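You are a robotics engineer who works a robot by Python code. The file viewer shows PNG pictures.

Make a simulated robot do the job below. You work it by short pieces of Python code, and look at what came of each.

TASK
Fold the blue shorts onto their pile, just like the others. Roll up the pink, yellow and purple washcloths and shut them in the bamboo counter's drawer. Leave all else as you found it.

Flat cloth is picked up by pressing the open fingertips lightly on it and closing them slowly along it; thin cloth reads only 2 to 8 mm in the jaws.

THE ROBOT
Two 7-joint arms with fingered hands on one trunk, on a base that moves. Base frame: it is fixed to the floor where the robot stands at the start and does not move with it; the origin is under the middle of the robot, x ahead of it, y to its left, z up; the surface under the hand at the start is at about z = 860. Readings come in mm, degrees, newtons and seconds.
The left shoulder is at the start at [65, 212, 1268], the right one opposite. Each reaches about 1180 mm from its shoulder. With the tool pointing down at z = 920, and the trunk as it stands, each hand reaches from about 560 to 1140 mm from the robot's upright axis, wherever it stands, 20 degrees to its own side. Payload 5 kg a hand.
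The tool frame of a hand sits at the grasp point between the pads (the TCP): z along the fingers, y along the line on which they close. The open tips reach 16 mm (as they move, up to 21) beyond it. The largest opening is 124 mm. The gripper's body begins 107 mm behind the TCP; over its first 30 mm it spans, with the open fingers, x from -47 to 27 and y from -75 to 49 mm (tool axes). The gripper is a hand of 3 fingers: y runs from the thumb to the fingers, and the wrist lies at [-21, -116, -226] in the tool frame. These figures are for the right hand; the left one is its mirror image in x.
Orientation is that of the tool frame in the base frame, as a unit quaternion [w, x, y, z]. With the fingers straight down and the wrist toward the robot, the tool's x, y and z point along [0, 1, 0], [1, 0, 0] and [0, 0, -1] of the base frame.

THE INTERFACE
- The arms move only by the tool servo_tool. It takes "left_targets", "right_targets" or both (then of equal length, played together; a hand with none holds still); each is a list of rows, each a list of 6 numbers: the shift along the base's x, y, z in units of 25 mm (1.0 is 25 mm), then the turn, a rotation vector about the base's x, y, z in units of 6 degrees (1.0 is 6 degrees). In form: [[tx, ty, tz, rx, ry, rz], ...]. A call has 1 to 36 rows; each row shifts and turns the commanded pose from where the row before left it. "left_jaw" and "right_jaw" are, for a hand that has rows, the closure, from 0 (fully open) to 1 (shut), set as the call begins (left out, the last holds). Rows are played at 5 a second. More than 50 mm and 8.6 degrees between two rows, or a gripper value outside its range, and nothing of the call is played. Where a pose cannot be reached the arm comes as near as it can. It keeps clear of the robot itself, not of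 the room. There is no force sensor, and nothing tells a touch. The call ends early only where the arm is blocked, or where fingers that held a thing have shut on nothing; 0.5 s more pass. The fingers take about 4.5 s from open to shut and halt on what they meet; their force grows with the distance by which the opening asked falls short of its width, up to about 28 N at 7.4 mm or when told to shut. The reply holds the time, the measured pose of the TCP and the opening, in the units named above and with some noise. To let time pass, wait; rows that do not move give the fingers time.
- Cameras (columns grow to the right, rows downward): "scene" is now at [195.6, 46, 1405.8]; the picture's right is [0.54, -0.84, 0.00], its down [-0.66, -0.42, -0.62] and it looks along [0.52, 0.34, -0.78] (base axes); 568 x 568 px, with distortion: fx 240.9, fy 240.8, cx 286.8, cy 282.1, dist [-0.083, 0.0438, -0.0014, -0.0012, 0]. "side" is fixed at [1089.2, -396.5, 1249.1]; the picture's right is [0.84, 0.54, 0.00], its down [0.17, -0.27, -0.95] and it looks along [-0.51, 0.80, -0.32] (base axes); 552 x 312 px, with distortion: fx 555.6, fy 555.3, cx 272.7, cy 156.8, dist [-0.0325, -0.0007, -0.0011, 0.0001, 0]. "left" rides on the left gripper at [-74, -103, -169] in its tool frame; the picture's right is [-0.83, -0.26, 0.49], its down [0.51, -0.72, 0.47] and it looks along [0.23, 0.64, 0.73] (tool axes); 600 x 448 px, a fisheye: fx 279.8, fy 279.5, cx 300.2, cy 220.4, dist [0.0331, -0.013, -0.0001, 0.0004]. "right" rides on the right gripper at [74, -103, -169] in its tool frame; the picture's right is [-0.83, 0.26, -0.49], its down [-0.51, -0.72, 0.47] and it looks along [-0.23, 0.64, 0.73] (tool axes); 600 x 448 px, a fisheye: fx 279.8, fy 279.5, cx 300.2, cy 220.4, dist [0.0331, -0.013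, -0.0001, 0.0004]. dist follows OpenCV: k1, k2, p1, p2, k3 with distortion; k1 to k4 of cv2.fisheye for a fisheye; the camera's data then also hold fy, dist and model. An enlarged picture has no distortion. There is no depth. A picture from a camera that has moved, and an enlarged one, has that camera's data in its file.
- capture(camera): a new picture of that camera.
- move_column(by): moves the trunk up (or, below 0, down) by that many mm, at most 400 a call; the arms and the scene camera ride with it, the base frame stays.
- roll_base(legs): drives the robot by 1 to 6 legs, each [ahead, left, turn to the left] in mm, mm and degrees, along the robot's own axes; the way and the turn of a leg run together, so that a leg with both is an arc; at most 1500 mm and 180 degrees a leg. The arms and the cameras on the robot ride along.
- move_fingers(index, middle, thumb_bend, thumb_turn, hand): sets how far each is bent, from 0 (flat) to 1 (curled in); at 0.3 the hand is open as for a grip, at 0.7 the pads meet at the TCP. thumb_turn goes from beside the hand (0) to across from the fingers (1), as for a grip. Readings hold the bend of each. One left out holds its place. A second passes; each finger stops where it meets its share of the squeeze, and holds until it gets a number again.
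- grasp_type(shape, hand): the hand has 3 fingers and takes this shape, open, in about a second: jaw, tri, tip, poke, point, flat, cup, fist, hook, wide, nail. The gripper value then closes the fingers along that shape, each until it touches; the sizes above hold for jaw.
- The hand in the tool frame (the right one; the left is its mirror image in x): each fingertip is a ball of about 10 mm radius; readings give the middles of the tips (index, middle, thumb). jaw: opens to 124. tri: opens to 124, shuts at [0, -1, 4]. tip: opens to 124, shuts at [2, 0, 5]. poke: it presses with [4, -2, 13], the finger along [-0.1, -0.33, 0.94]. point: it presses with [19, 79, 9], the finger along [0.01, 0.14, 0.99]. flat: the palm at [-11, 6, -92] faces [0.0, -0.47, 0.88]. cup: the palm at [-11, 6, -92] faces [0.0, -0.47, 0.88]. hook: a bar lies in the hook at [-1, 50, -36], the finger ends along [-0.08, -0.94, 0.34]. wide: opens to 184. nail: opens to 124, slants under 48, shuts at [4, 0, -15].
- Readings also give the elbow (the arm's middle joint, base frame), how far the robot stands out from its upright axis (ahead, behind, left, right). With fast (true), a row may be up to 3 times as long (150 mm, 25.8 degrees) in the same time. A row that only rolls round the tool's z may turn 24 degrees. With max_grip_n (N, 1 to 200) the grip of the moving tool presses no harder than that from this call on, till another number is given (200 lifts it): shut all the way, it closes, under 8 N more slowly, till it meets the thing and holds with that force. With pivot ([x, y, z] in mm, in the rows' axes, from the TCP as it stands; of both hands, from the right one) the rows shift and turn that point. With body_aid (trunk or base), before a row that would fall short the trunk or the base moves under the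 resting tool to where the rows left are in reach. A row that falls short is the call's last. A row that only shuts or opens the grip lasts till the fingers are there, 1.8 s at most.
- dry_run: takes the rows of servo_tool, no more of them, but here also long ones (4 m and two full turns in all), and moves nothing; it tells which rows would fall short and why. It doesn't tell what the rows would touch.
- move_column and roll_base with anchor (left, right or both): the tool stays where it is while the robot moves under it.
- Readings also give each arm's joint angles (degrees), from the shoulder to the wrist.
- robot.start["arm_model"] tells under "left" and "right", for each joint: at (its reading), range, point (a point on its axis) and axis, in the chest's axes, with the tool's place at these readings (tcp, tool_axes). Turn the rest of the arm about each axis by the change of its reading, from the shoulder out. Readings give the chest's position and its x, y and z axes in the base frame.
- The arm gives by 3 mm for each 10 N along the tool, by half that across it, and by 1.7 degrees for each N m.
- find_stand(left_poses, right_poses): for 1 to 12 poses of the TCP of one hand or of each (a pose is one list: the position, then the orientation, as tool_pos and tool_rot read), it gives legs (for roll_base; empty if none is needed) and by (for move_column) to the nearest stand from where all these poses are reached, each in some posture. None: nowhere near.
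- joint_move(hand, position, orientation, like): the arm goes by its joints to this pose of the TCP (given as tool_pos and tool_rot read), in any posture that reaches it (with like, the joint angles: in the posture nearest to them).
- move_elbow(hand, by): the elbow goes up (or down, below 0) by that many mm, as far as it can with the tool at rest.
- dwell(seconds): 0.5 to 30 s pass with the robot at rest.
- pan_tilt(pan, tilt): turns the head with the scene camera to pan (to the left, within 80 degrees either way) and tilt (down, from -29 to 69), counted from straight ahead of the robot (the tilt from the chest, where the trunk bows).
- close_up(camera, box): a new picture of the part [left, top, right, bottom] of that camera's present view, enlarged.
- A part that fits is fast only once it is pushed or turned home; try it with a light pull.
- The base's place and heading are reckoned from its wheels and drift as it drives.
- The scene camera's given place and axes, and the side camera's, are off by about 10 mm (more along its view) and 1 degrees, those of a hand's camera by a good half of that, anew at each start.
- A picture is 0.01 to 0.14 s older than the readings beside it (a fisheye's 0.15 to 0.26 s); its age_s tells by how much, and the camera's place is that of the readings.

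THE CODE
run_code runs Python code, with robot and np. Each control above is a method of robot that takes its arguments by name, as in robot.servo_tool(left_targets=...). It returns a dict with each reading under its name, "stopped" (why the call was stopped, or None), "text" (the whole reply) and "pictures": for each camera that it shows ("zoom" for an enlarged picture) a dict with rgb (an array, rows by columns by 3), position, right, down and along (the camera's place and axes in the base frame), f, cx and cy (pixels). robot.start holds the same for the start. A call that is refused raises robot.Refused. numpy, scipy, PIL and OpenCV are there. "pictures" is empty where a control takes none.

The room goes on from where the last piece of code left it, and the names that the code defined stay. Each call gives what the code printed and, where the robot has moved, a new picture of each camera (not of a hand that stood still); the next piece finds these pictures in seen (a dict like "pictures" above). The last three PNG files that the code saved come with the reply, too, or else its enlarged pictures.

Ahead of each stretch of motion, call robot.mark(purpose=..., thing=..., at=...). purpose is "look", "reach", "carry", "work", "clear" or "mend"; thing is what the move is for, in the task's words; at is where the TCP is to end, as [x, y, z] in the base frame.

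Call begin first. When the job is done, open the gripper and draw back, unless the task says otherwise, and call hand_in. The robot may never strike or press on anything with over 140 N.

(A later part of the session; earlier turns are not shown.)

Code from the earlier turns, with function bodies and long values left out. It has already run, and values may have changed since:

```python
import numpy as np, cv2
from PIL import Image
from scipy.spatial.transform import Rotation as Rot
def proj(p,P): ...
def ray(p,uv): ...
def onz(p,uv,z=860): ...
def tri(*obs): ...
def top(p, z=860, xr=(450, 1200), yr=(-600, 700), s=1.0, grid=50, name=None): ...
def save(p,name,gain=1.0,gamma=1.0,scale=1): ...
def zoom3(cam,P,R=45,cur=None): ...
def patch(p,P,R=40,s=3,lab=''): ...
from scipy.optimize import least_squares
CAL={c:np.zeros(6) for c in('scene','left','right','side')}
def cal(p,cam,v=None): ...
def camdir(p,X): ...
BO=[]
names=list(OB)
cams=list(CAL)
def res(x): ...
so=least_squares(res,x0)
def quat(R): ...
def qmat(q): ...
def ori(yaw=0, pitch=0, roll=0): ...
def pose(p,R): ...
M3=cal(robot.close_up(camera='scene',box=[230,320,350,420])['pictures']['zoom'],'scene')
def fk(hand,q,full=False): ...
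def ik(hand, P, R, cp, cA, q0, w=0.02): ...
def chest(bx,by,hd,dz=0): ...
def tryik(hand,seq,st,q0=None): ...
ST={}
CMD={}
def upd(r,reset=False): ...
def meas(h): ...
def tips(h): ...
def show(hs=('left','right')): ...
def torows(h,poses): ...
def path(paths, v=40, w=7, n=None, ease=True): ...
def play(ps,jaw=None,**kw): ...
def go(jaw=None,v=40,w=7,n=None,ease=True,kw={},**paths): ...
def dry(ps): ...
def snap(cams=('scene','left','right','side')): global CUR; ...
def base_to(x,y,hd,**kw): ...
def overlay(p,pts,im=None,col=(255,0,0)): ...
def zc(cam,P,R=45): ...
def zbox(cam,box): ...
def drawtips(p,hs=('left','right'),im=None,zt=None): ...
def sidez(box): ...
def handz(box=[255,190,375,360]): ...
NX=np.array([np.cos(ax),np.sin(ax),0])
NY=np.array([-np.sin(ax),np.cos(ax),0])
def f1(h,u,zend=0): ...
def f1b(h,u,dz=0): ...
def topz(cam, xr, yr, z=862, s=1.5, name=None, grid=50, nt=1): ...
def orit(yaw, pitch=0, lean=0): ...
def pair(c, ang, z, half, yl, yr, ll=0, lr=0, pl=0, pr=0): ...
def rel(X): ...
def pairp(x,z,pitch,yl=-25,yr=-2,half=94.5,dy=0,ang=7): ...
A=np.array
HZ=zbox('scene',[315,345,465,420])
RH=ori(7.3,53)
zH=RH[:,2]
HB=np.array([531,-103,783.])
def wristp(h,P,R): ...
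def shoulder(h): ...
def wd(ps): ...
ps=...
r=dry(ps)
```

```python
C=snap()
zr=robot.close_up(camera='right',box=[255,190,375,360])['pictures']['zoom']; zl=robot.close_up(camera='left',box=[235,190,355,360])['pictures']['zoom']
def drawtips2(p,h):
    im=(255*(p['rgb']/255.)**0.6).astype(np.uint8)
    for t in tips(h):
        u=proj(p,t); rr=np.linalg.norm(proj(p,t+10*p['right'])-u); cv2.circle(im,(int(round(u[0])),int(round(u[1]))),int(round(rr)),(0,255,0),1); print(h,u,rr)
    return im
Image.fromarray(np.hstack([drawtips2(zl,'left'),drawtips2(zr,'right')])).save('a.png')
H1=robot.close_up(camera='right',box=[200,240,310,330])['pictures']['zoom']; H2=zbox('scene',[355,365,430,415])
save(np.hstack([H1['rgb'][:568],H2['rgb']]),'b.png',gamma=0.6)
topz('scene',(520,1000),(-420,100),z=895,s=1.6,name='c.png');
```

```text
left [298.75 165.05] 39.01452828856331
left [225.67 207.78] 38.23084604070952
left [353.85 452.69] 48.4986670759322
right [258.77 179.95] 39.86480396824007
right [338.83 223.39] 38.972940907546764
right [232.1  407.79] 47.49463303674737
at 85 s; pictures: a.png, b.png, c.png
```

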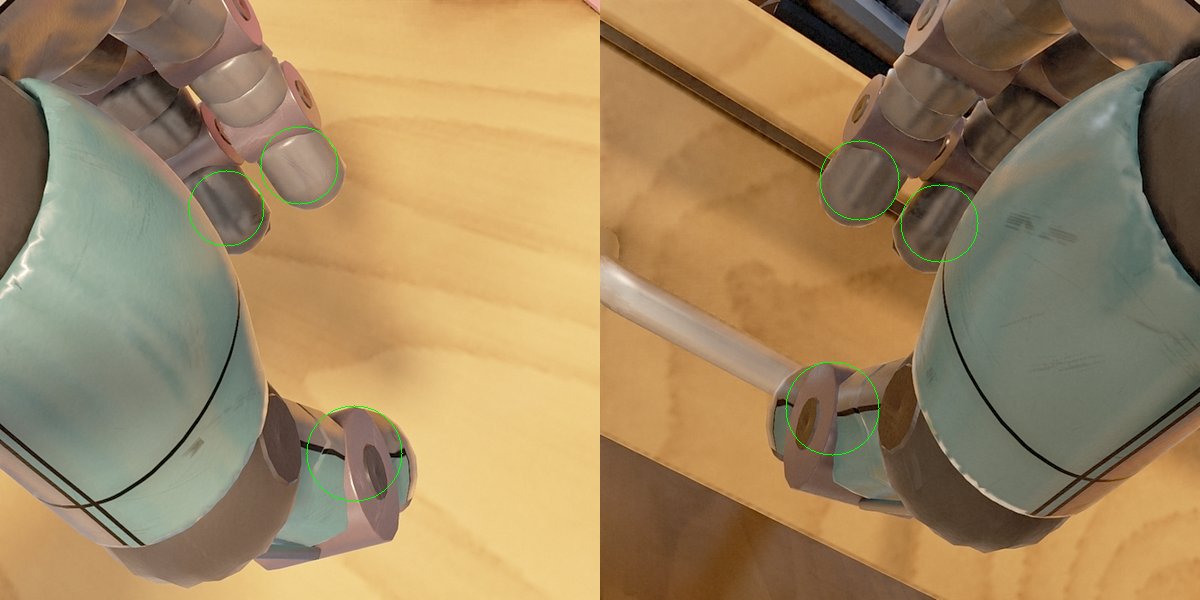

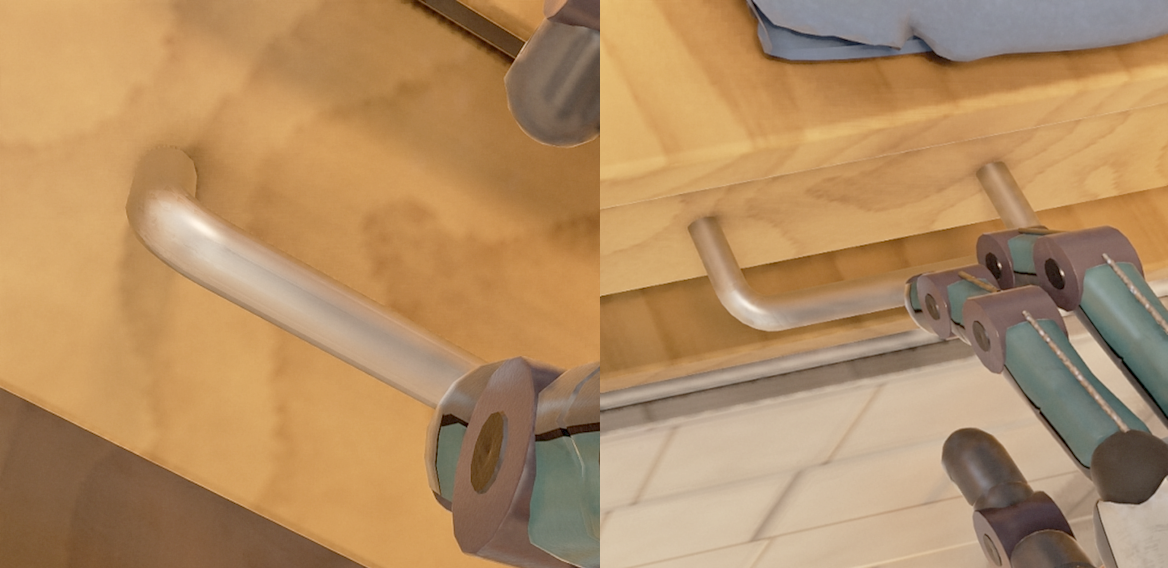

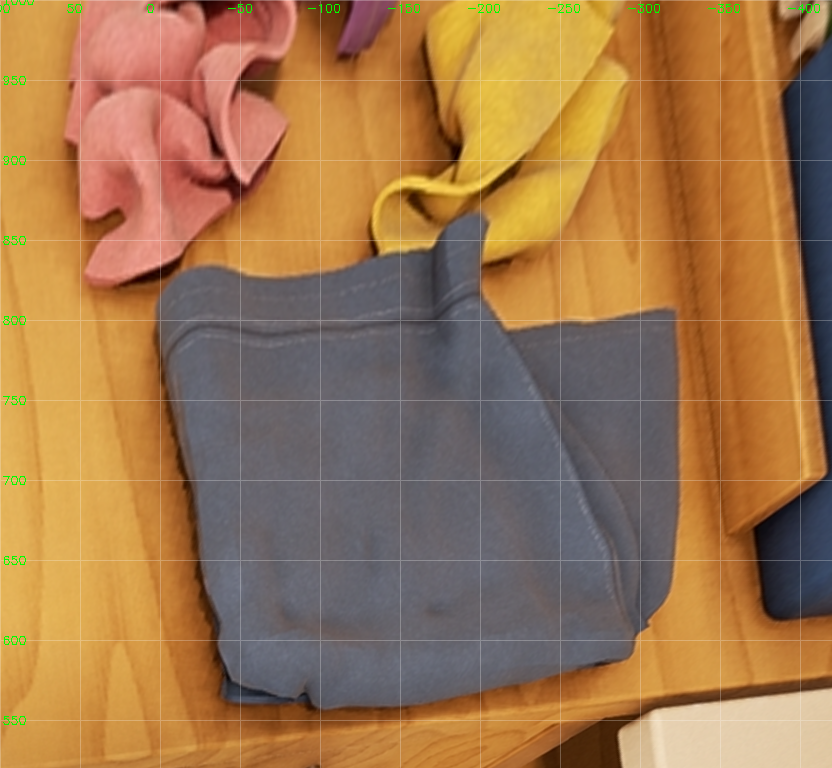

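```python
TO=[]
for h,p,uv in(('left',zl,[(305,172),(234,215),(364,455)]),('right',zr,[(256,188),(330,233),(219,413)])):
    for t,u in zip(tips(h),uv):
        d=ray(p,u)[0]; TO.append((h,p,t,np.array([d@p['right'],d@p['down'],d@p['along']]),meas(h)[1]))
def res2(x):
    C_=x[:24].reshape(4,6); Xs=x[24:24+3*len(names)].reshape(-1,3); zt=x[24+3*len(names)]; o=x[-15:-3].reshape(2,6); tz=x[-3:]; R=[]
    for n,c,p,d,s in BO:
        q=cal(p,c,C_[cams.index(c)])
        if c in('left','right'):
            oo=o[int(c=='right')]; Rr=Rot.from_rotvec(np.radians(oo[3:])).as_matrix(); q=dict(q,position=q['position']+oo[:3],right=Rr@q['right'],down=Rr@q['down'],along=Rr@q['along'])
        R+=list((camdir(q,Xs[names.index(n)])-d)/s)
    for h,p,t,d,Rt in TO: R+=list((camdir(cal(p,h,C_[cams.index(h)]),t+Rt@(tz*[1 if h=='right' else -1,1,1]))-d)/0.004)
    for i,c in enumerate(cams): R+=list(C_[i,:3]/(7 if c in('scene','side') else 3.5))+list(C_[i,3:]/(0.7 if c in('scene','side') else 0.4))
    R+=list(o[:,:3].ravel()/3)+list(o[:,3:].ravel()/0.25)+list(tz/1.5)
    for n in('hemNI','hemFI','crotch','hemNO','hemFO'): R.append((Xs[names.index(n),2]-zt-5)/2)
    R.append((zt-860)/3)
    return np.array(R)
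so2=least_squares(res2,np.r_[so.x,np.zeros(15)])
print(so2.cost,'\n',so2.x[:24].reshape(4,6),so2.x[24+3*len(names)],'\n',so2.x[-15:-3].reshape(2,6),so2.x[-3:])
CAL_OLD=dict(CAL)
for i,c in enumerate(cams): CAL[c]=so2.x[:24].reshape(4,6)[i]
H2=zbox('scene',[355,365,430,415])
print(tri((cal(H1,'right'),(165,175)),(H2,(703-600,222))), tri((cal(H1,'right'),(185,235)),(H2,(768-600,315))))
d=ray(cal(H1,'right'),[(185,235),(430,370)]); p=cal(H1,'right')['position']
for dd in d:
    t=(np.array([531,-103,0])-p)@NX/(dd@NX); print(p+t*dd)
```

```text
30.919162100072494 
 [[ 1.27  2.1  -0.41  0.38  0.07  1.  ]
 [-1.39 -0.76 -2.02  0.07  0.09  0.17]
 [ 1.96 -0.78 -0.73  0.07 -0.33 -0.43]
 [ 3.47 -7.61 -4.62 -0.37 -0.81 -0.46]] 859.7665341690705 
 [[ 2.22  0.58  2.17  0.02 -0.05 -0.06]
 [-4.12  0.14 -3.42  0.07  0.23  0.09]] [ 0.14 -0.52  1.11]
(array([563.9, -45.1, 775.5]), [1.1, 1.1]) (array([527.7, -55.9, 776.6]), [0.2, 0.2])
[524.86 -55.75 777.19]
[ 531.08 -103.6   776.42]
at 85 s; pictures: 264_zoom.png
```

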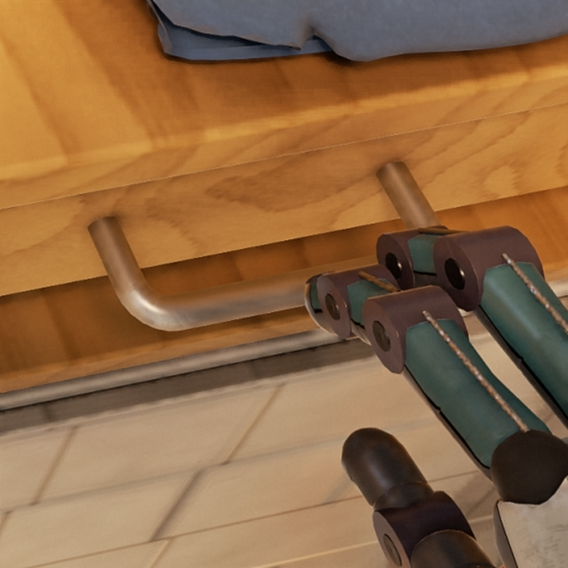

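```python
HB=np.array([534,-103,776.5])
robot.mark(purpose='reach',thing='drawer handle',at=[535,-103,775])
ps=path(dict(right=[(HB-20*zH,RH),(HB+2*zH,RH)]),v=14)
play(ps,jaw=dict(right=0.73))
play({'right':[CMD['right']]},jaw=dict(right=1)); show(['right'])
ps=path(dict(right=[(HB+2*zH-220*NX,RH)]),v=18); dry(ps)
```

```text
t 89.8 stopped None base [58.7, 182.7, 7.5] chest [106.3, 188.8, 1275.1]
right [ 536.1 -101.2  775.1] err [ 0.52  1.6  -0.2 ] rot err [-0.3   0.21 -0.01] open 11.4 bend [0.66, 0.65, 0.69, 1.0] 
   tips [[8.0, 17.0, 3.3], [-14.8, 17.1, 4.9], [-0.6, -8.7, 3.8]] world [[547.9, -91.6, 786.6], [552.1, -114.0, 785.8], [534.0, -102.1, 765.9]] 
   q [36.6, 76.9, -86.3, 125.3, -78.7, -79.0, 130.2] elbow [241.0, -469.1, 1126.9]
every row is in reach
right fingertips at the last pose, as now bent (base frame): [[329.0, -121.0, 787.0], [332.0, -143.0, 787.0], [314.0, -131.0, 767.0]]
at 90 s; pictures: scene, right, side
```

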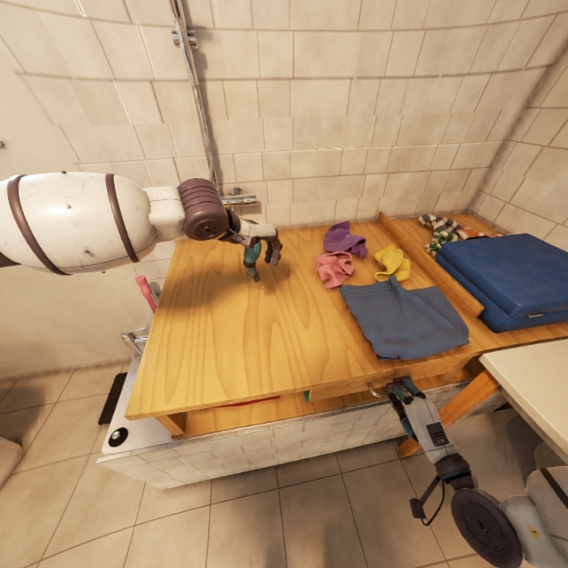

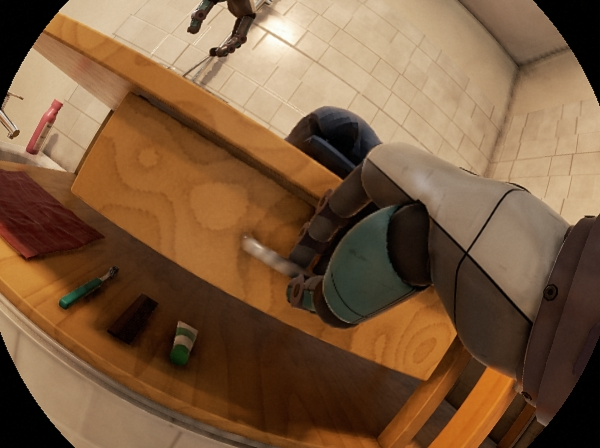

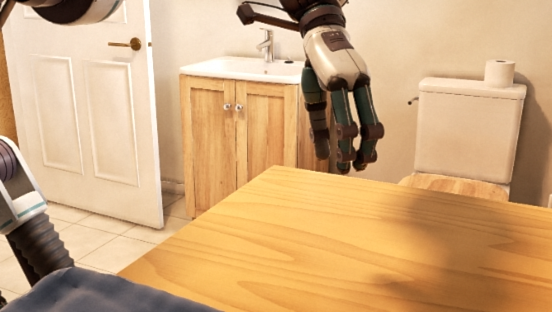

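```python
P0=CMD['right'][0].copy()
robot.mark(purpose='work',thing='drawer: pull open',at=[float(v) for v in P0-190*NX])
ds=[3,9,18,30,45,62,80,98,116,134,152,168,181,190]
play({'right':[(P0-d*NX,RH) for d in ds]}); show(['right'])
```

```text
STOPPED stopped in row 8 (right hand): the held thing left the tool; the commanded pose is now the measured one
clock: 91.6
left_tool_pos: [779.9, 227.1, 1020.1]
left_tool_rot: [0.041, 0.886, 0.461, 0.019]
left_opening: 52.8
left_shape: jaw
left_bend: [0.53, 0.53, 0.53, 1.0]
left_fingertips: [[-8.0, 35.9, 4.7], [14.9, 35.7, 4.1], [-0.3, -36.9, 3.9]]
left_joint angles: [117.3, 36.7, -97.2, 109.5, 63.5, -49.1, 41.7]
left_elbow: [465.9, 707.1, 1280.1]
right_tool_pos: [446.6, -113.1, 776.4]
right_tool_rot: [0.296, 0.591, 0.672, 0.333]
right_opening: 0.0
right_shape: jaw
right_bend: [0.69, 0.7, 0.7, 1.0]
right_fingertips: [[9.5, 10.4, 5.1], [-15.8, 7.2, 4.2], [-0.1, -7.2, 2.8]]
right_joint angles: [28.6, 78.5, -89.8, 127.5, -86.8, -87.2, 130.7]
right_elbow: [219.0, -475.9, 1136.1]
right joints allow a turn about the tool's z of: [70.0, -100.0]
trunk travel left (down, up): [-459.0, 104.0]
robot x, y, heading: [58.7, 182.7, 7.5]
stands out: [800.0, 260.0, 550.0, 750.0]
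chest position: [105.8, 188.5, 1275.3]
chest axes: [[0.9009, 0.1155, -0.4184], [-0.1271, 0.9919, 0.0], [0.415, 0.0532, 0.9083]]
head pan, tilt: [-10.0, 42.1]
stopped in row 8 (right hand): the held thing left the tool; the commanded pose is now the measured one
t 91.6 stopped stopped in row 8 (right hand): the held thing left the tool; the commanded pose is now the measured one base [58.7, 182.7, 7.5] chest [105.8, 188.5, 1275.3]
right [ 446.6 -113.1  776.4] err [99.43 14.17  1.1 ] rot err [-0.25  0.04 -0.08] open 0.0 bend [0.69, 0.7, 0.7, 1.0] 
   tips [[9.5, 10.4, 5.1], [-15.8, 7.2, 4.2], [-0.1, -7.2, 2.8]] world [[455.7, -102.4, 781.6], [456.2, -127.8, 779.7], [444.5, -113.5, 769.0]] 
   q [28.6, 78.5, -89.8, 127.5, -86.8, -87.2, 130.7] elbow [219.0, -475.9, 1136.1]
at 92 s; pictures: scene, right, side
```

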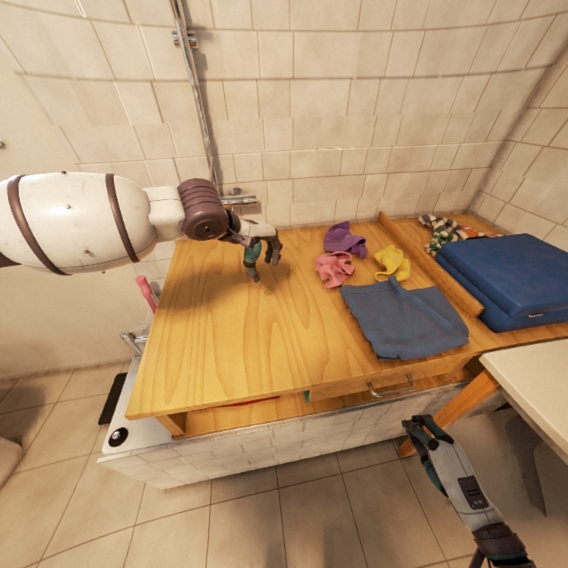

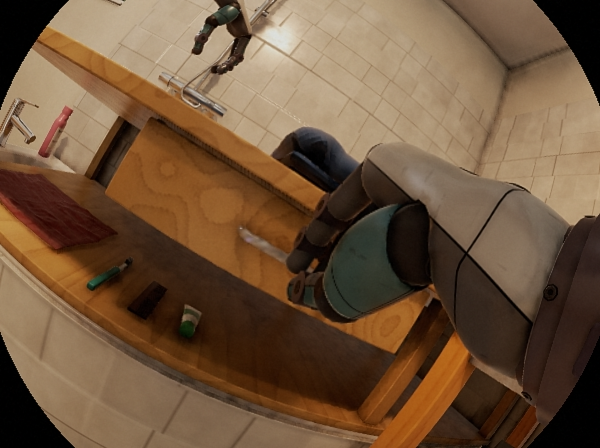

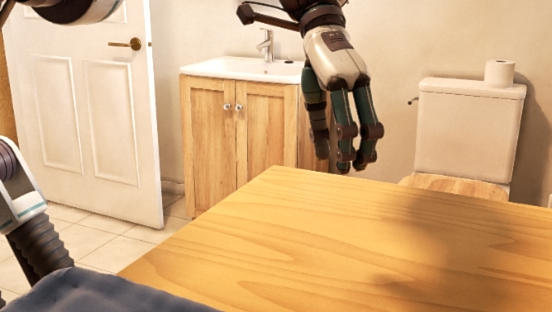

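```python
upd(dict(ST),True)
robot.mark(purpose='mend',thing='drawer handle: take it with a hook',at=[500,-108,770])
r=upd(robot.grasp_type(shape='hook',hand='right')); show(['right'])
C=snap()
save(zbox('scene',[355,365,490,500]),'a.png',gamma=0.7,scale=1.4)
```

```text
t 93.2 stopped None base [58.7, 182.7, 7.5] chest [106.2, 188.5, 1275.3]
right [ 446.5 -113.1  776.3] err [-0.1  0.  -0.1] rot err [0.06 0.15 0.03] open 39.9 bend [0.58, 0.5, 0.76, 0.17] 
   tips [[12.8, 43.1, -20.5], [-15.5, 48.5, -11.4], [61.7, 58.7, -51.1]] world [[454.5, -99.0, 823.0], [468.5, -125.8, 821.9], [433.5, -52.3, 853.8]] 
   q [28.6, 78.5, -89.8, 127.5, -86.8, -87.2, 130.7] elbow [219.0, -475.9, 1136.1]
at 93 s; pictures: scene, right, side, a.png
```

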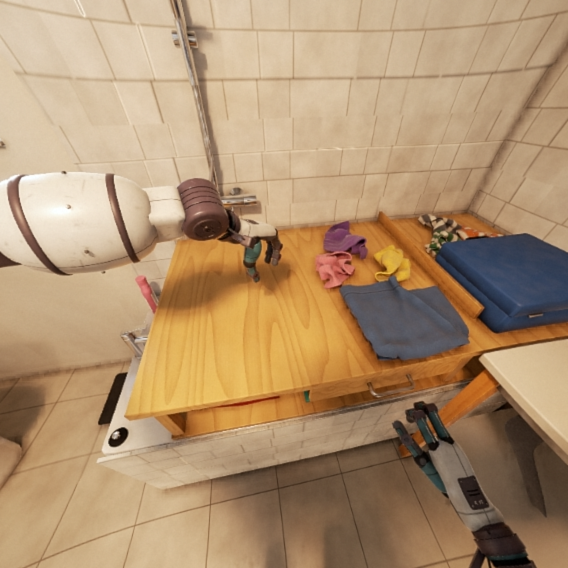

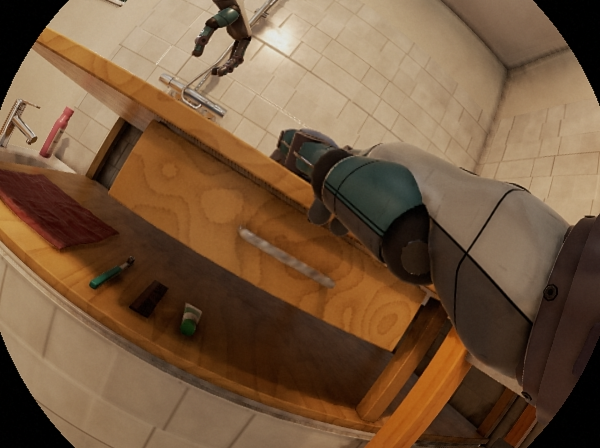

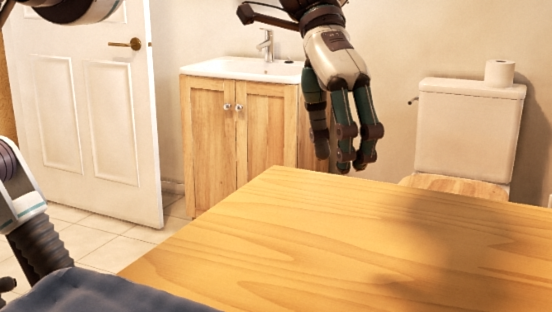

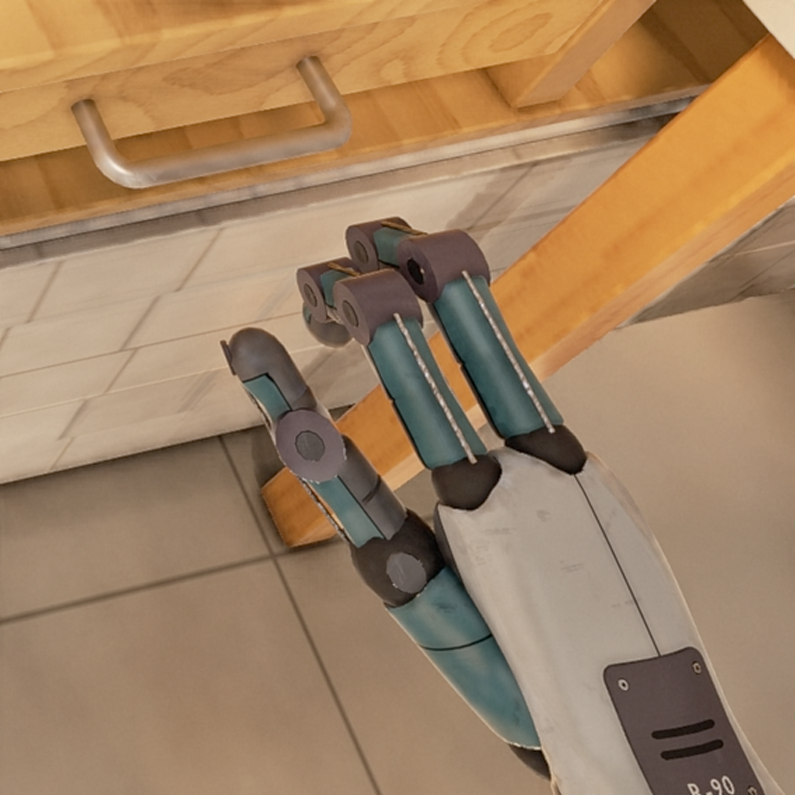

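```python
RK=ori(-0.7,70)
def hookp(fw,up): return HB+NX*(fw+2.8)+NY*17+np.array([0,0,up-47.4]),RK
ps=path(dict(right=[hookp(-35,22),hookp(2,21),hookp(13,14),hookp(17.5,2),hookp(17.5,-11)]),v=11,w=5)
r=dry({'right':ps['right']+[(ps['right'][-1][0]-d*NX,RK) for d in(50,100,150,200,230)]})
if 'every row' in r['text']:
    robot.mark(purpose='reach',thing='drawer handle',at=[float(v) for v in ps['right'][-1][0]])
    play(ps); show(['right'])
    C=snap(); save(zbox('scene',[355,350,470,465]),'a.png',gamma=0.7,scale=1.4)
```

```text
every row is in reach
right fingertips at the last pose, as now bent (base frame): [[320.0, -100.0, 765.0], [331.0, -127.0, 767.0], [297.0, -50.0, 790.0]]
t 96.6 stopped None base [58.7, 182.7, 7.5] chest [106.6, 188.6, 1274.6]
right [554.3 -82.8 718.8] err [2.36 0.73 0.7 ] rot err [-0.16  0.33  0.09] open 39.9 bend [0.58, 0.52, 0.76, 0.13] 
   tips [[12.1, 42.1, -19.5], [-14.6, 46.9, -12.3], [63.0, 58.3, -51.2]] world [[550.8, -70.5, 765.0], [558.9, -97.3, 767.1], [527.2, -19.3, 791.1]] 
   q [33.0, 60.4, -83.2, 107.4, -89.2, -94.8, 131.0] elbow [244.0, -409.0, 1001.9]
at 97 s; pictures: scene, right, side, a.png
```

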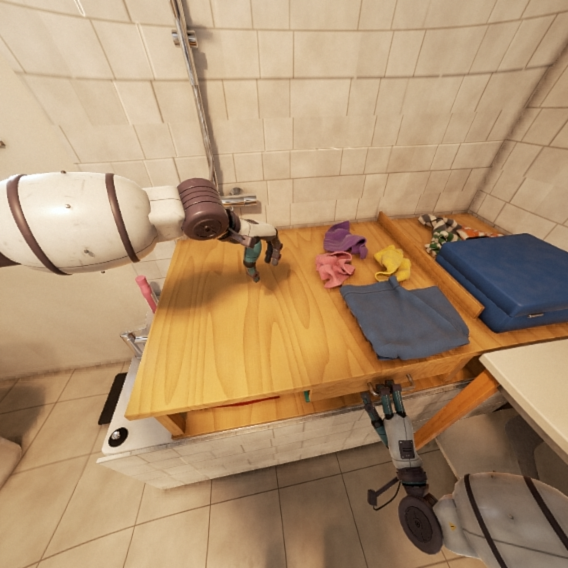

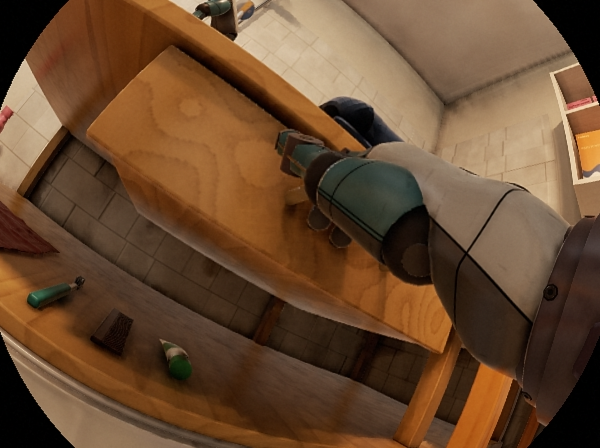

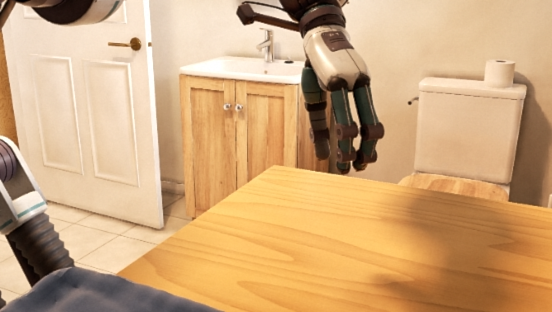

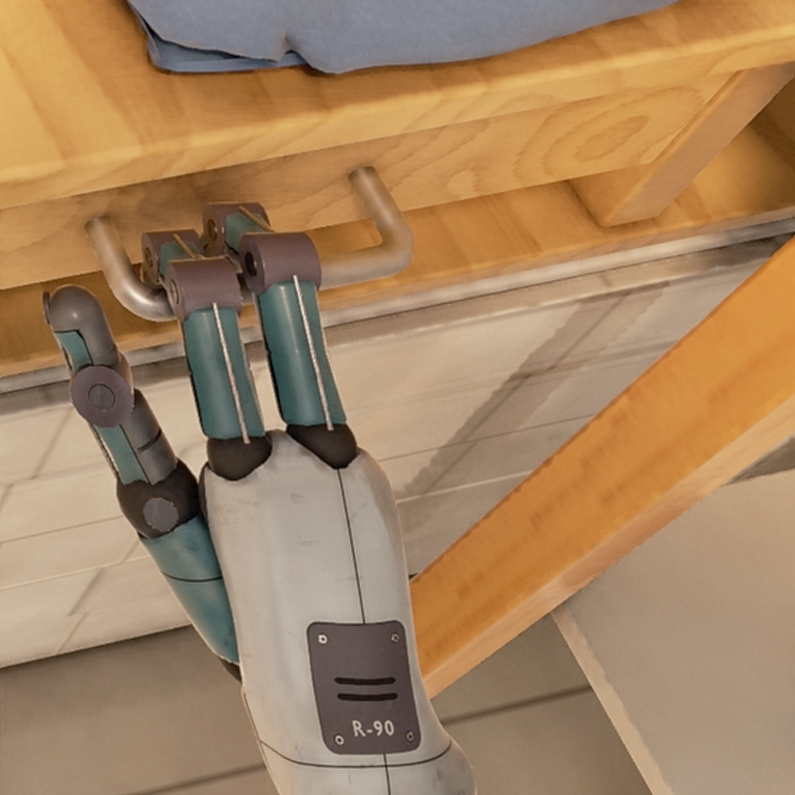

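```python
P0=CMD['right'][0]+[0,0,-4]
robot.mark(purpose='work',thing='drawer: pull open',at=[float(v) for v in P0-18*NX])
play({'right':[(P0-d*NX,RK) for d in(0,0,1,3,6,9,12,15,18)]},jaw=dict(right=0.35)); show(['right'])
C=snap(); save(zbox('scene',[355,350,470,465]),'a.png',gamma=0.7,scale=1.4)
```

```text
t 98.9 stopped None base [58.7, 182.7, 7.5] chest [106.5, 188.6, 1274.6]
right [536.3 -85.2 715.3] err [2.21 0.65 1.2 ] rot err [-0.14  0.44  0.2 ] open 26.2 bend [0.74, 0.75, 0.82, 0.13] 
   tips [[11.1, 28.3, -31.1], [-15.2, 23.9, -30.1], [50.1, 65.5, -53.1]] world [[517.1, -73.8, 752.7], [516.3, -100.1, 748.2], [509.9, -34.7, 795.1]] 
   q [31.5, 60.6, -83.5, 107.7, -90.3, -96.0, 131.1] elbow [236.0, -411.0, 1003.0]
at 99 s; pictures: scene, right, side, a.png
```

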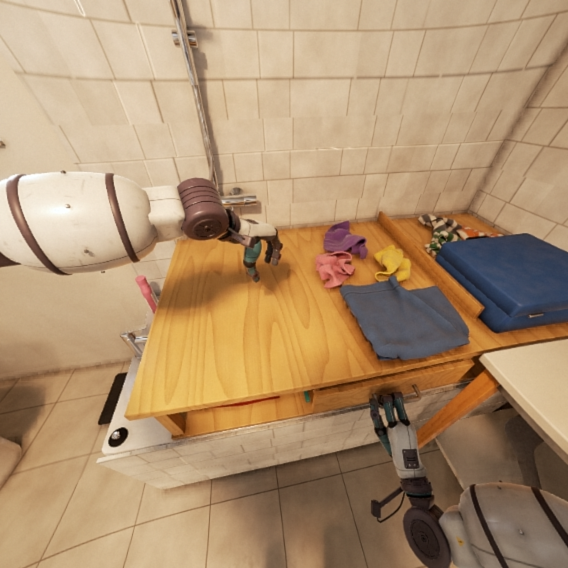

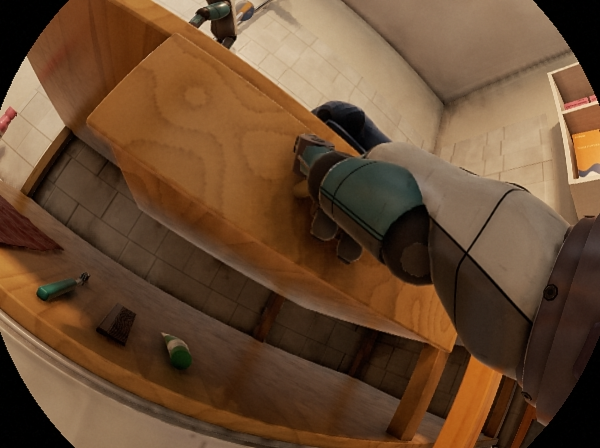

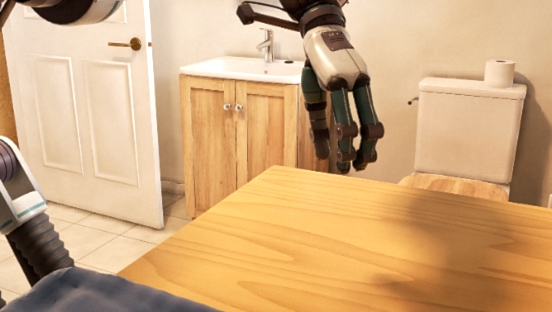

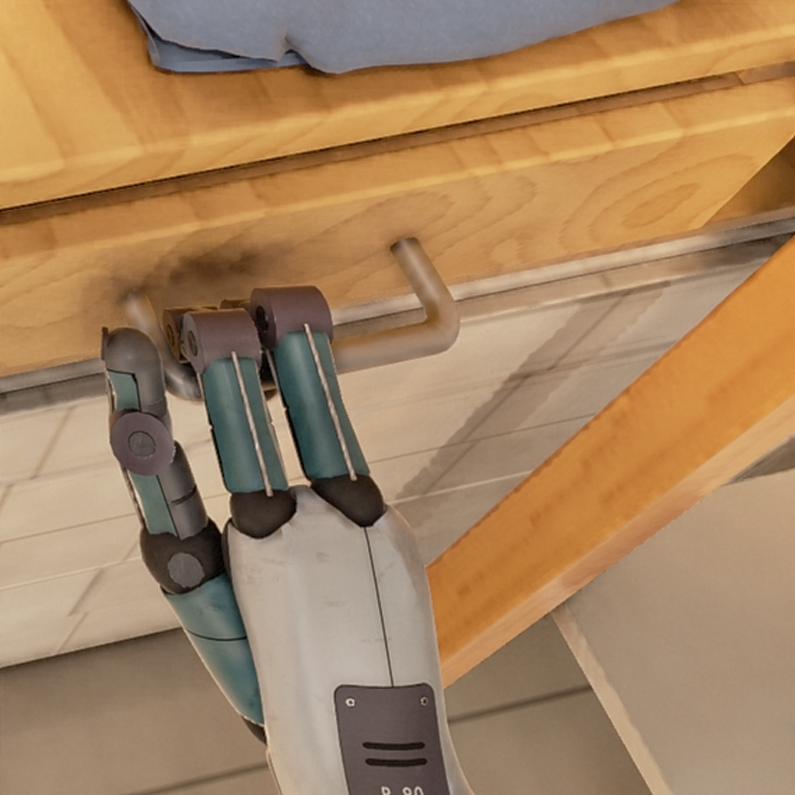

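```python
z=zbox('right',[70,20,300,260]); save(z,'a.png',gamma=0.5,scale=1.5)
print(C['right']['position'])
print(tri((C['right'],(88,120)),(C['scene'],(313,413))),tri((C['right'],(175,35)),(C['scene'],(314,393))))
for u in[(100,152),(134,207),(440,347),(405,345),(330,318)]:
    d=ray(C['right'],u)[0]; print(u,d,[np.round(C['right']['position']+d*(zz-C['right']['position'][2])/d[2]) for zz in(725,735)], C['right']['position']+d*((np.array([546,92,0])-C['right']['position'])@NY)/(d@NY))
```

```text
[341.86 -10.54 678.13]
(array([515.6, 112.2, 723.3]), [3.6, 3.6]) (array([524.8, 116.6, 829.5]), [2.0, 2.0])
(100, 152) [0.87 0.47 0.16] [array([594., 126., 725.]), array([648., 155., 735.])] [526.26  89.44 712.42]
(134, 207) [0.95 0.29 0.09] [array([865., 146., 725.]), array([977., 180., 735.])] [790.29 123.73 718.27]
(440, 347) [ 0.62 -0.78  0.12] [array([ 588., -318.,  725.]), array([ 640., -383.,  735.])] [286.76  58.33 667.62]
(405, 345) [ 0.71 -0.7   0.09] [array([ 717., -382.,  725.]), array([ 797., -461.,  735.])] [273.92  56.66 669.64]
(330, 318) [ 0.87 -0.48  0.08] [array([ 850., -290.,  725.]), array([ 959., -349.,  735.])] [229.85  50.94 667.8 ]
at 99 s; pictures: a.png
```

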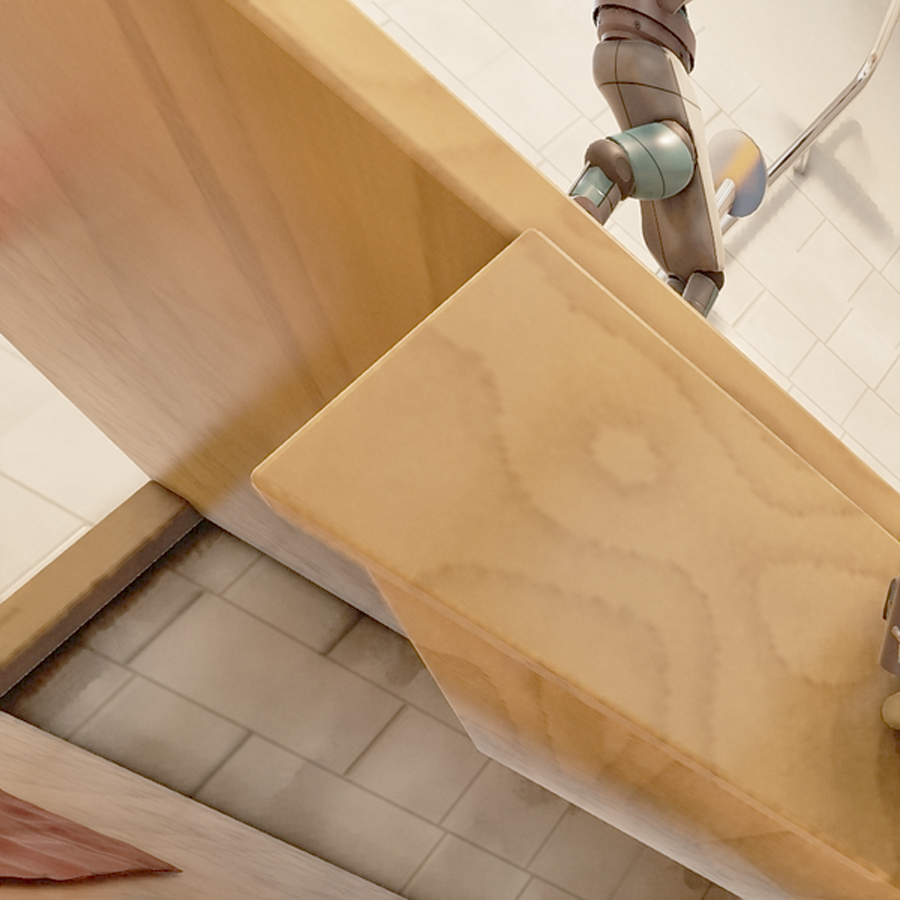

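```python
P0=CMD['right'][0].copy()
robot.mark(purpose='work',thing='drawer: pull open',at=[float(v) for v in P0-185*NX])
play({'right':[(P0-d*NX,RK) for d in(6,18,34,52,70,88,106,124,140,154,166,175,181,185)]}); show(['right'])
```

```text
t 102.2 stopped None base [58.7, 182.7, 7.5] chest [106.1, 188.5, 1275.2]
right [ 351.3 -108.8  714.3] err [0.67 0.87 0.2 ] rot err [0.04 0.62 0.23] open 26.2 bend [0.74, 0.75, 0.77, 0.13] 
   tips [[11.2, 27.5, -31.2], [-14.3, 24.4, -29.9], [60.1, 59.9, -51.9]] world [[331.9, -97.5, 751.0], [331.8, -123.0, 747.7], [324.3, -48.5, 788.7]] 
   q [4.8, 60.4, -72.8, 108.9, -106.2, -103.9, 131.4] elbow [122.0, -424.9, 1013.0]
at 102 s; pictures: scene, right, side
```

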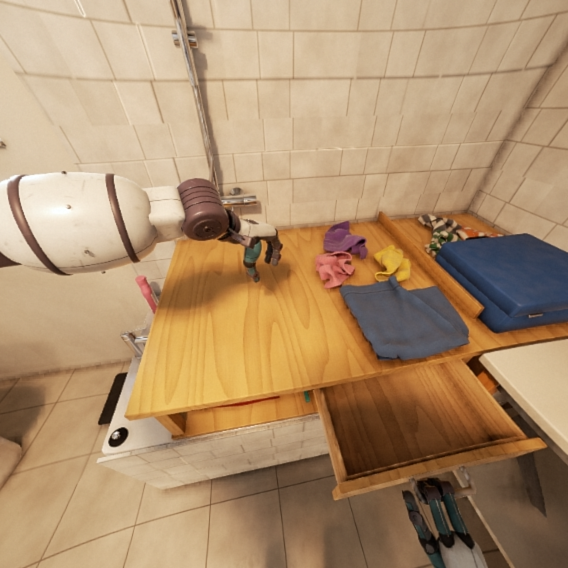

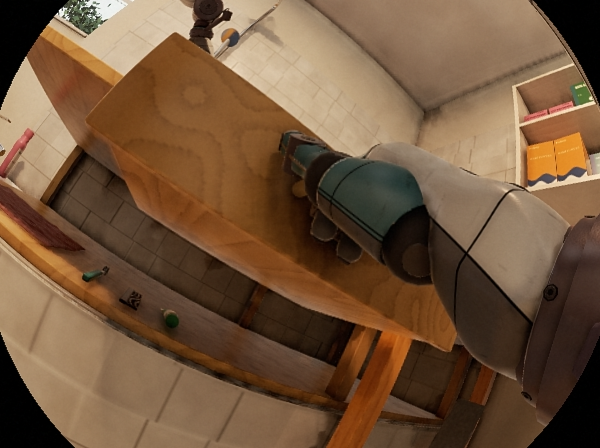

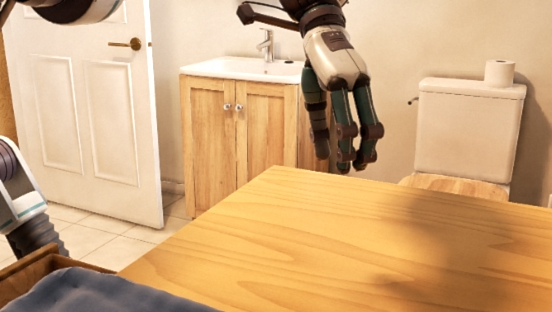

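```python
C=snap()
PS=zbox('scene',[305,240,365,296]); PLz=zbox('left',[295,105,410,205])
save(PS,'a.png',gamma=0.9,scale=1.7); save(PLz,'b.png',gamma=0.9,scale=1.6)
topz('scene',(300,620),(-400,150),z=825,s=1.6,name='c.png');
```

```text
at 102 s; pictures: a.png, b.png, c.png
```

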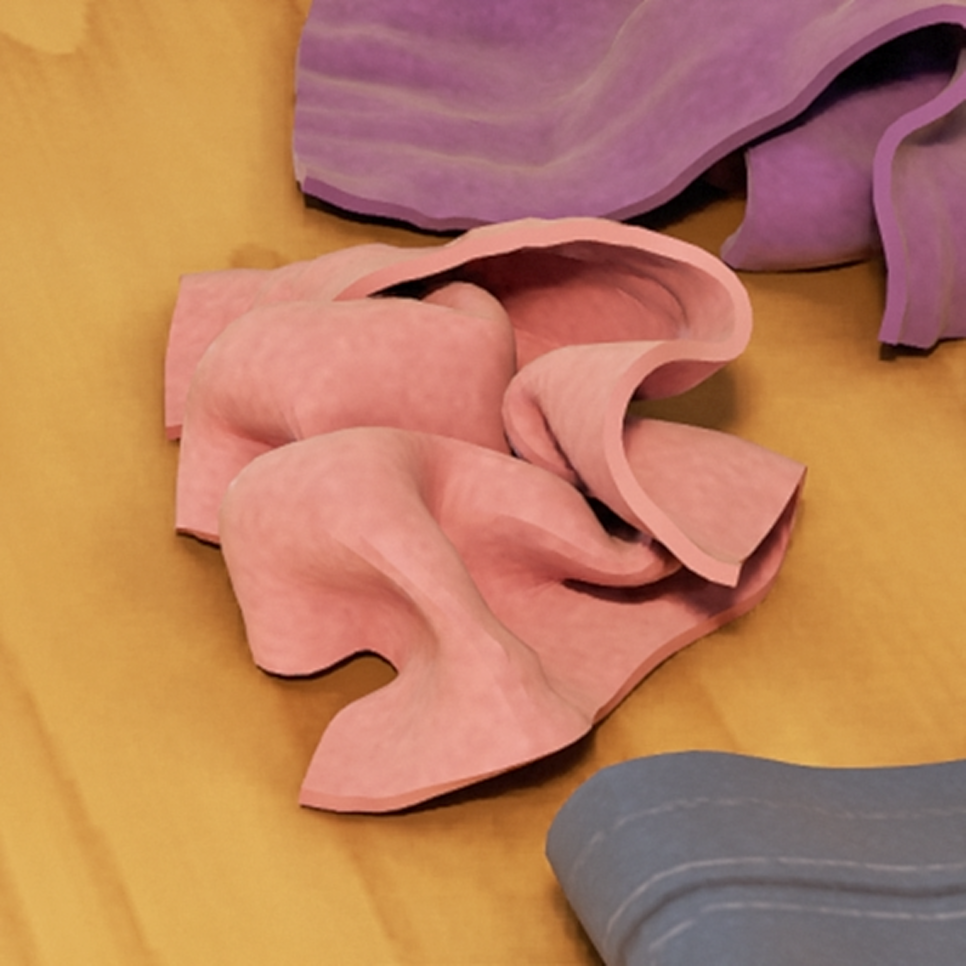

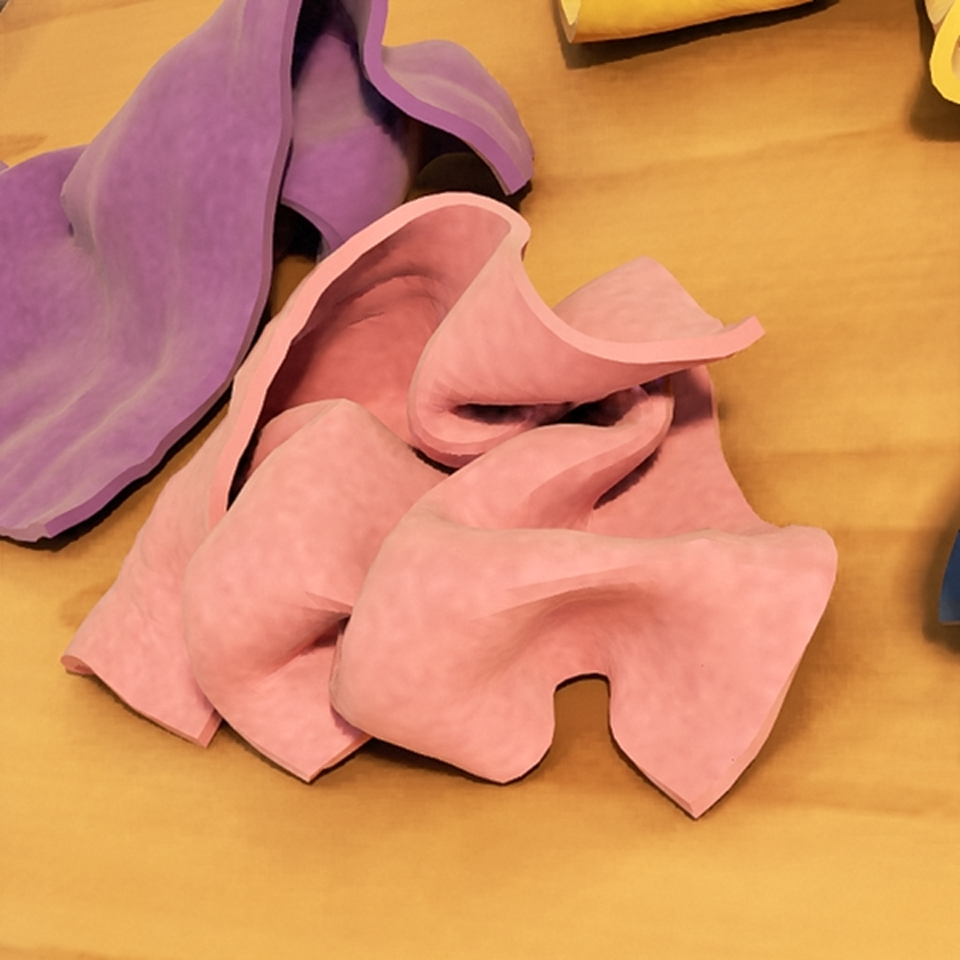

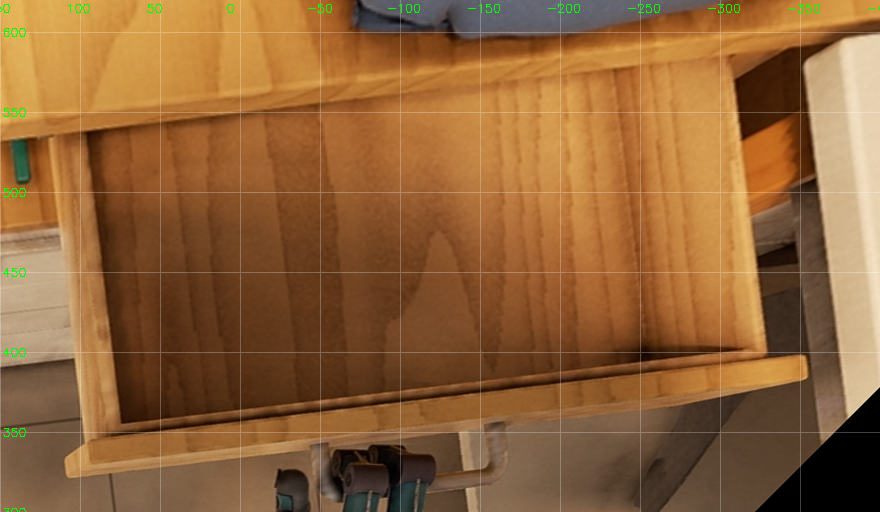

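```python
def T2(u,v,pa=None,pb=None,sa=1.7,sb=1.6): return tri((pa or PS,A(u)/sa),(pb or PLz,A(v)/sb))
for n,u,v in[('A',(302,803),(697,815)),('e1',(592,725),(825,535)),('fold',(806,467),(645,260)),('B',(735,580),(760,325)),('B2',(625,480),(620,352)),('B3',(650,358),(520,275)),('top',(745,320),(490,205)),('top2',(580,232),(330,280)),('c1',(178,530),(312,778)),('c2',(170,435),(205,742)),('c3',(183,276),(65,660)),('w',(265,668),(510,780))]:
    print(n,T2(u,v))
print('purple',T2((303,185),(30,533)),T2((890,343),(515,190)))
```

```text
A (array([861.2,  39.4, 860.8]), [1.2, 1.2])
e1 (array([860. , -19.5, 878.4]), [2.7, 2.7])
fold (array([936.7, -86. , 884.3]), [1.7, 1.7])
B (array([886.9, -55. , 895.6]), [0.9, 0.9])
B2 (array([902.5, -32.7, 910.5]), [1.9, 1.9])
B3 (array([929.5, -43. , 921.2]), [2.6, 2.6])
top (array([960.9, -74.6, 909.5]), [0.5, 0.5])
top2 (array([979.1, -39.5, 921.4]), [1.6, 1.6])
c1 (array([953.8,  51.9, 861.4]), [1.2, 1.2])
c2 (array([993. ,  47.6, 858.6]), [1.2, 1.2])
c3 (array([1050.4,   35.9,  863.3]), [1.5, 1.5])
w (array([907.9,  39.2, 858.3]), [1.2, 1.2])
purple (array([1098.9,   -3.5,  858.8]), [0.9, 0.9]) (array([1008. , -130. ,  865.3]), [0.7, 0.7])
at 102 s; pictures: none, as the robot has not moved
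```

```python
P0=CMD['right'][0].copy()
robot.mark(purpose='clear',thing='drawer handle',at=[float(v) for v in P0+[-45,-6,75]])
play({'right':[(P0-NX*d+[0,0,z],RK) for d,z in((2,0),(5,0),(8,1),(10,3),(11,8),(11,18),(12,30),(16,42),(28,56),(45,75))]},jaw=dict(right=0))
show(['right'])
ps=path(dict(right=[([310,-135,890],ori(8,66)),([470,-195,935],ori(25,52)),([640,-160,1000],ori(38,20))],left=[([810,150,1000],ori(-45,3)),([850,65,950],ori(-56,0)),([869,24,903],ori(-62,0))]),v=34)
print(wd(ps)); r=dry(ps)
```

```text
t 105.1 stopped None base [58.7, 182.7, 7.5] chest [106.0, 188.4, 1275.1]
right [ 305.3 -115.   789. ] err [-0.71  0.47 -0.1 ] rot err [0.1  0.1  0.28] open 39.9 bend [0.59, 0.52, 0.76, 0.13] 
   tips [[12.8, 42.2, -20.0], [-15.3, 45.6, -11.4], [61.7, 58.6, -51.1]] world [[301.1, -102.2, 835.5], [310.2, -130.4, 835.7], [277.9, -53.2, 861.7]] 
   q [-4.4, 65.9, -70.0, 118.8, -112.0, -106.9, 126.7] elbow [106.1, -450.9, 1062.9]
{'right': [518, 483, 453, 435, 422, 415, 413, 417, 423, 421, 416, 417, 423, 435, 450, 457], 'left': [596, 615, 636, 656, 673, 691, 709, 725, 740, 752, 761, 770, 779, 786, 792, 794]}
right hand would fall short: row 14, 15 (row 14: joint 7 at its end (1 is at the shoulder); short by 16.0 mm and 3.0 degrees; another posture of the arm reaches the last pose; with body_aid the robot looks for a place from which the rows are in reach)
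left fingertips at the last pose, as now bent (base frame): [[878.0, -12.0, 898.0], [899.0, -1.0, 898.0], [852.0, 57.0, 899.0]]
right fingertips at the last pose, as now bent (base frame): [[658.0, -130.0, 1032.0], [680.0, -147.0, 1026.0], [632.0, -87.0, 1067.0]]
at 105 s; pictures: scene, right, side
```

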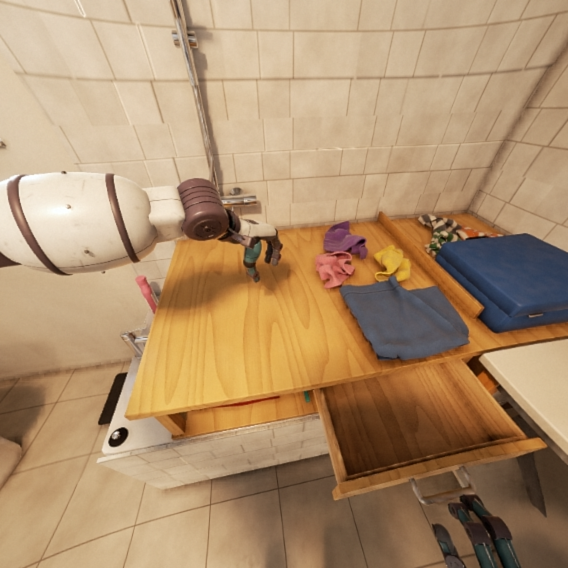

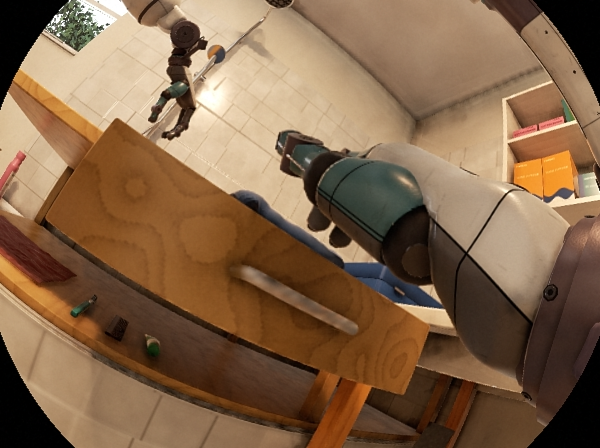

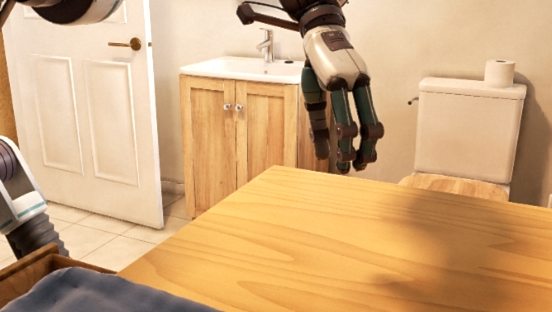

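```python
ps=path(dict(right=[([325,-135,878],ori(6,60)),([480,-155,915],ori(12,55)),([610,-150,985],ori(14,42)),([715,-130,1010],ori(18,20))],left=[([800,180,1010],ori(-42,3)),([830,110,985],ori(-50,1)),([858,50,940],ori(-58,0)),([869,24,903],ori(-62,0))]),v=34)
print(wd(ps)); r=dry(ps)
if 'every row' in r['text']:
    robot.mark(purpose='reach',thing='pink washcloth corner',at=[869,24,903])
    play(ps,jaw=dict(left=0.74)); upd(robot.grasp_type(shape='jaw',hand='right')); show()
    C=snap(); save(drawtips(zbox('left',[235,170,395,380]),['left'],zt=860),'a.png',scale=1.4)
```

```text
{'right': [515, 471, 432, 411, 400, 393, 390, 390, 383, 371, 363, 361, 367, 380, 402, 432, 444], 'left': [594, 609, 625, 640, 653, 666, 679, 693, 707, 721, 736, 751, 764, 774, 783, 791, 794]}
every row is in reach
left fingertips at the last pose, as now bent (base frame): [[878.0, -12.0, 898.0], [899.0, -1.0, 898.0], [852.0, 57.0, 899.0]]
right fingertips at the last pose, as now bent (base frame): [[742.0, -108.0, 1042.0], [757.0, -132.0, 1036.0], [732.0, -59.0, 1077.0]]
t 109.9 stopped None base [58.7, 182.7, 7.5] chest [106.2, 188.3, 1275.3]
left [869.1  23.4 902.9] err [ 0.1 -0.6 -0.1] rot err [-0.08 -0.14  0.35] open 30.0 bend [0.6, 0.6, 0.6, 1.0] 
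   tips [[-8.8, 26.0, 4.1], [15.5, 24.7, 6.1], [0.1, -27.4, 4.5]] world [[873.7, -3.7, 898.9], [894.5, 9.0, 896.9], [856.2, 47.6, 898.3]] 
   q [107.0, 6.8, -95.8, 70.3, 88.9, -44.2, -6.6] elbow [565.2, 482.0, 1199.1]
right [ 714.6 -129.6 1009.5] err [-0.4  0.4 -0.5] rot err [ 0.02 -0.03  0.17] open 117.4 bend [0.32, 0.31, 0.32, 0.92] 
   tips [[7.8, 67.9, 5.8], [-16.2, 70.5, 5.2], [9.3, -67.4, 4.2]] world [[774.7, -101.7, 1027.3], [784.3, -123.8, 1028.8], [652.9, -140.1, 982.5]] 
   q [4.4, 129.7, -17.1, 131.5, -26.7, -28.4, 144.6] elbow [333.0, -374.1, 1534.0]
at 110 s; pictures: scene, right, left, side, a.png
```

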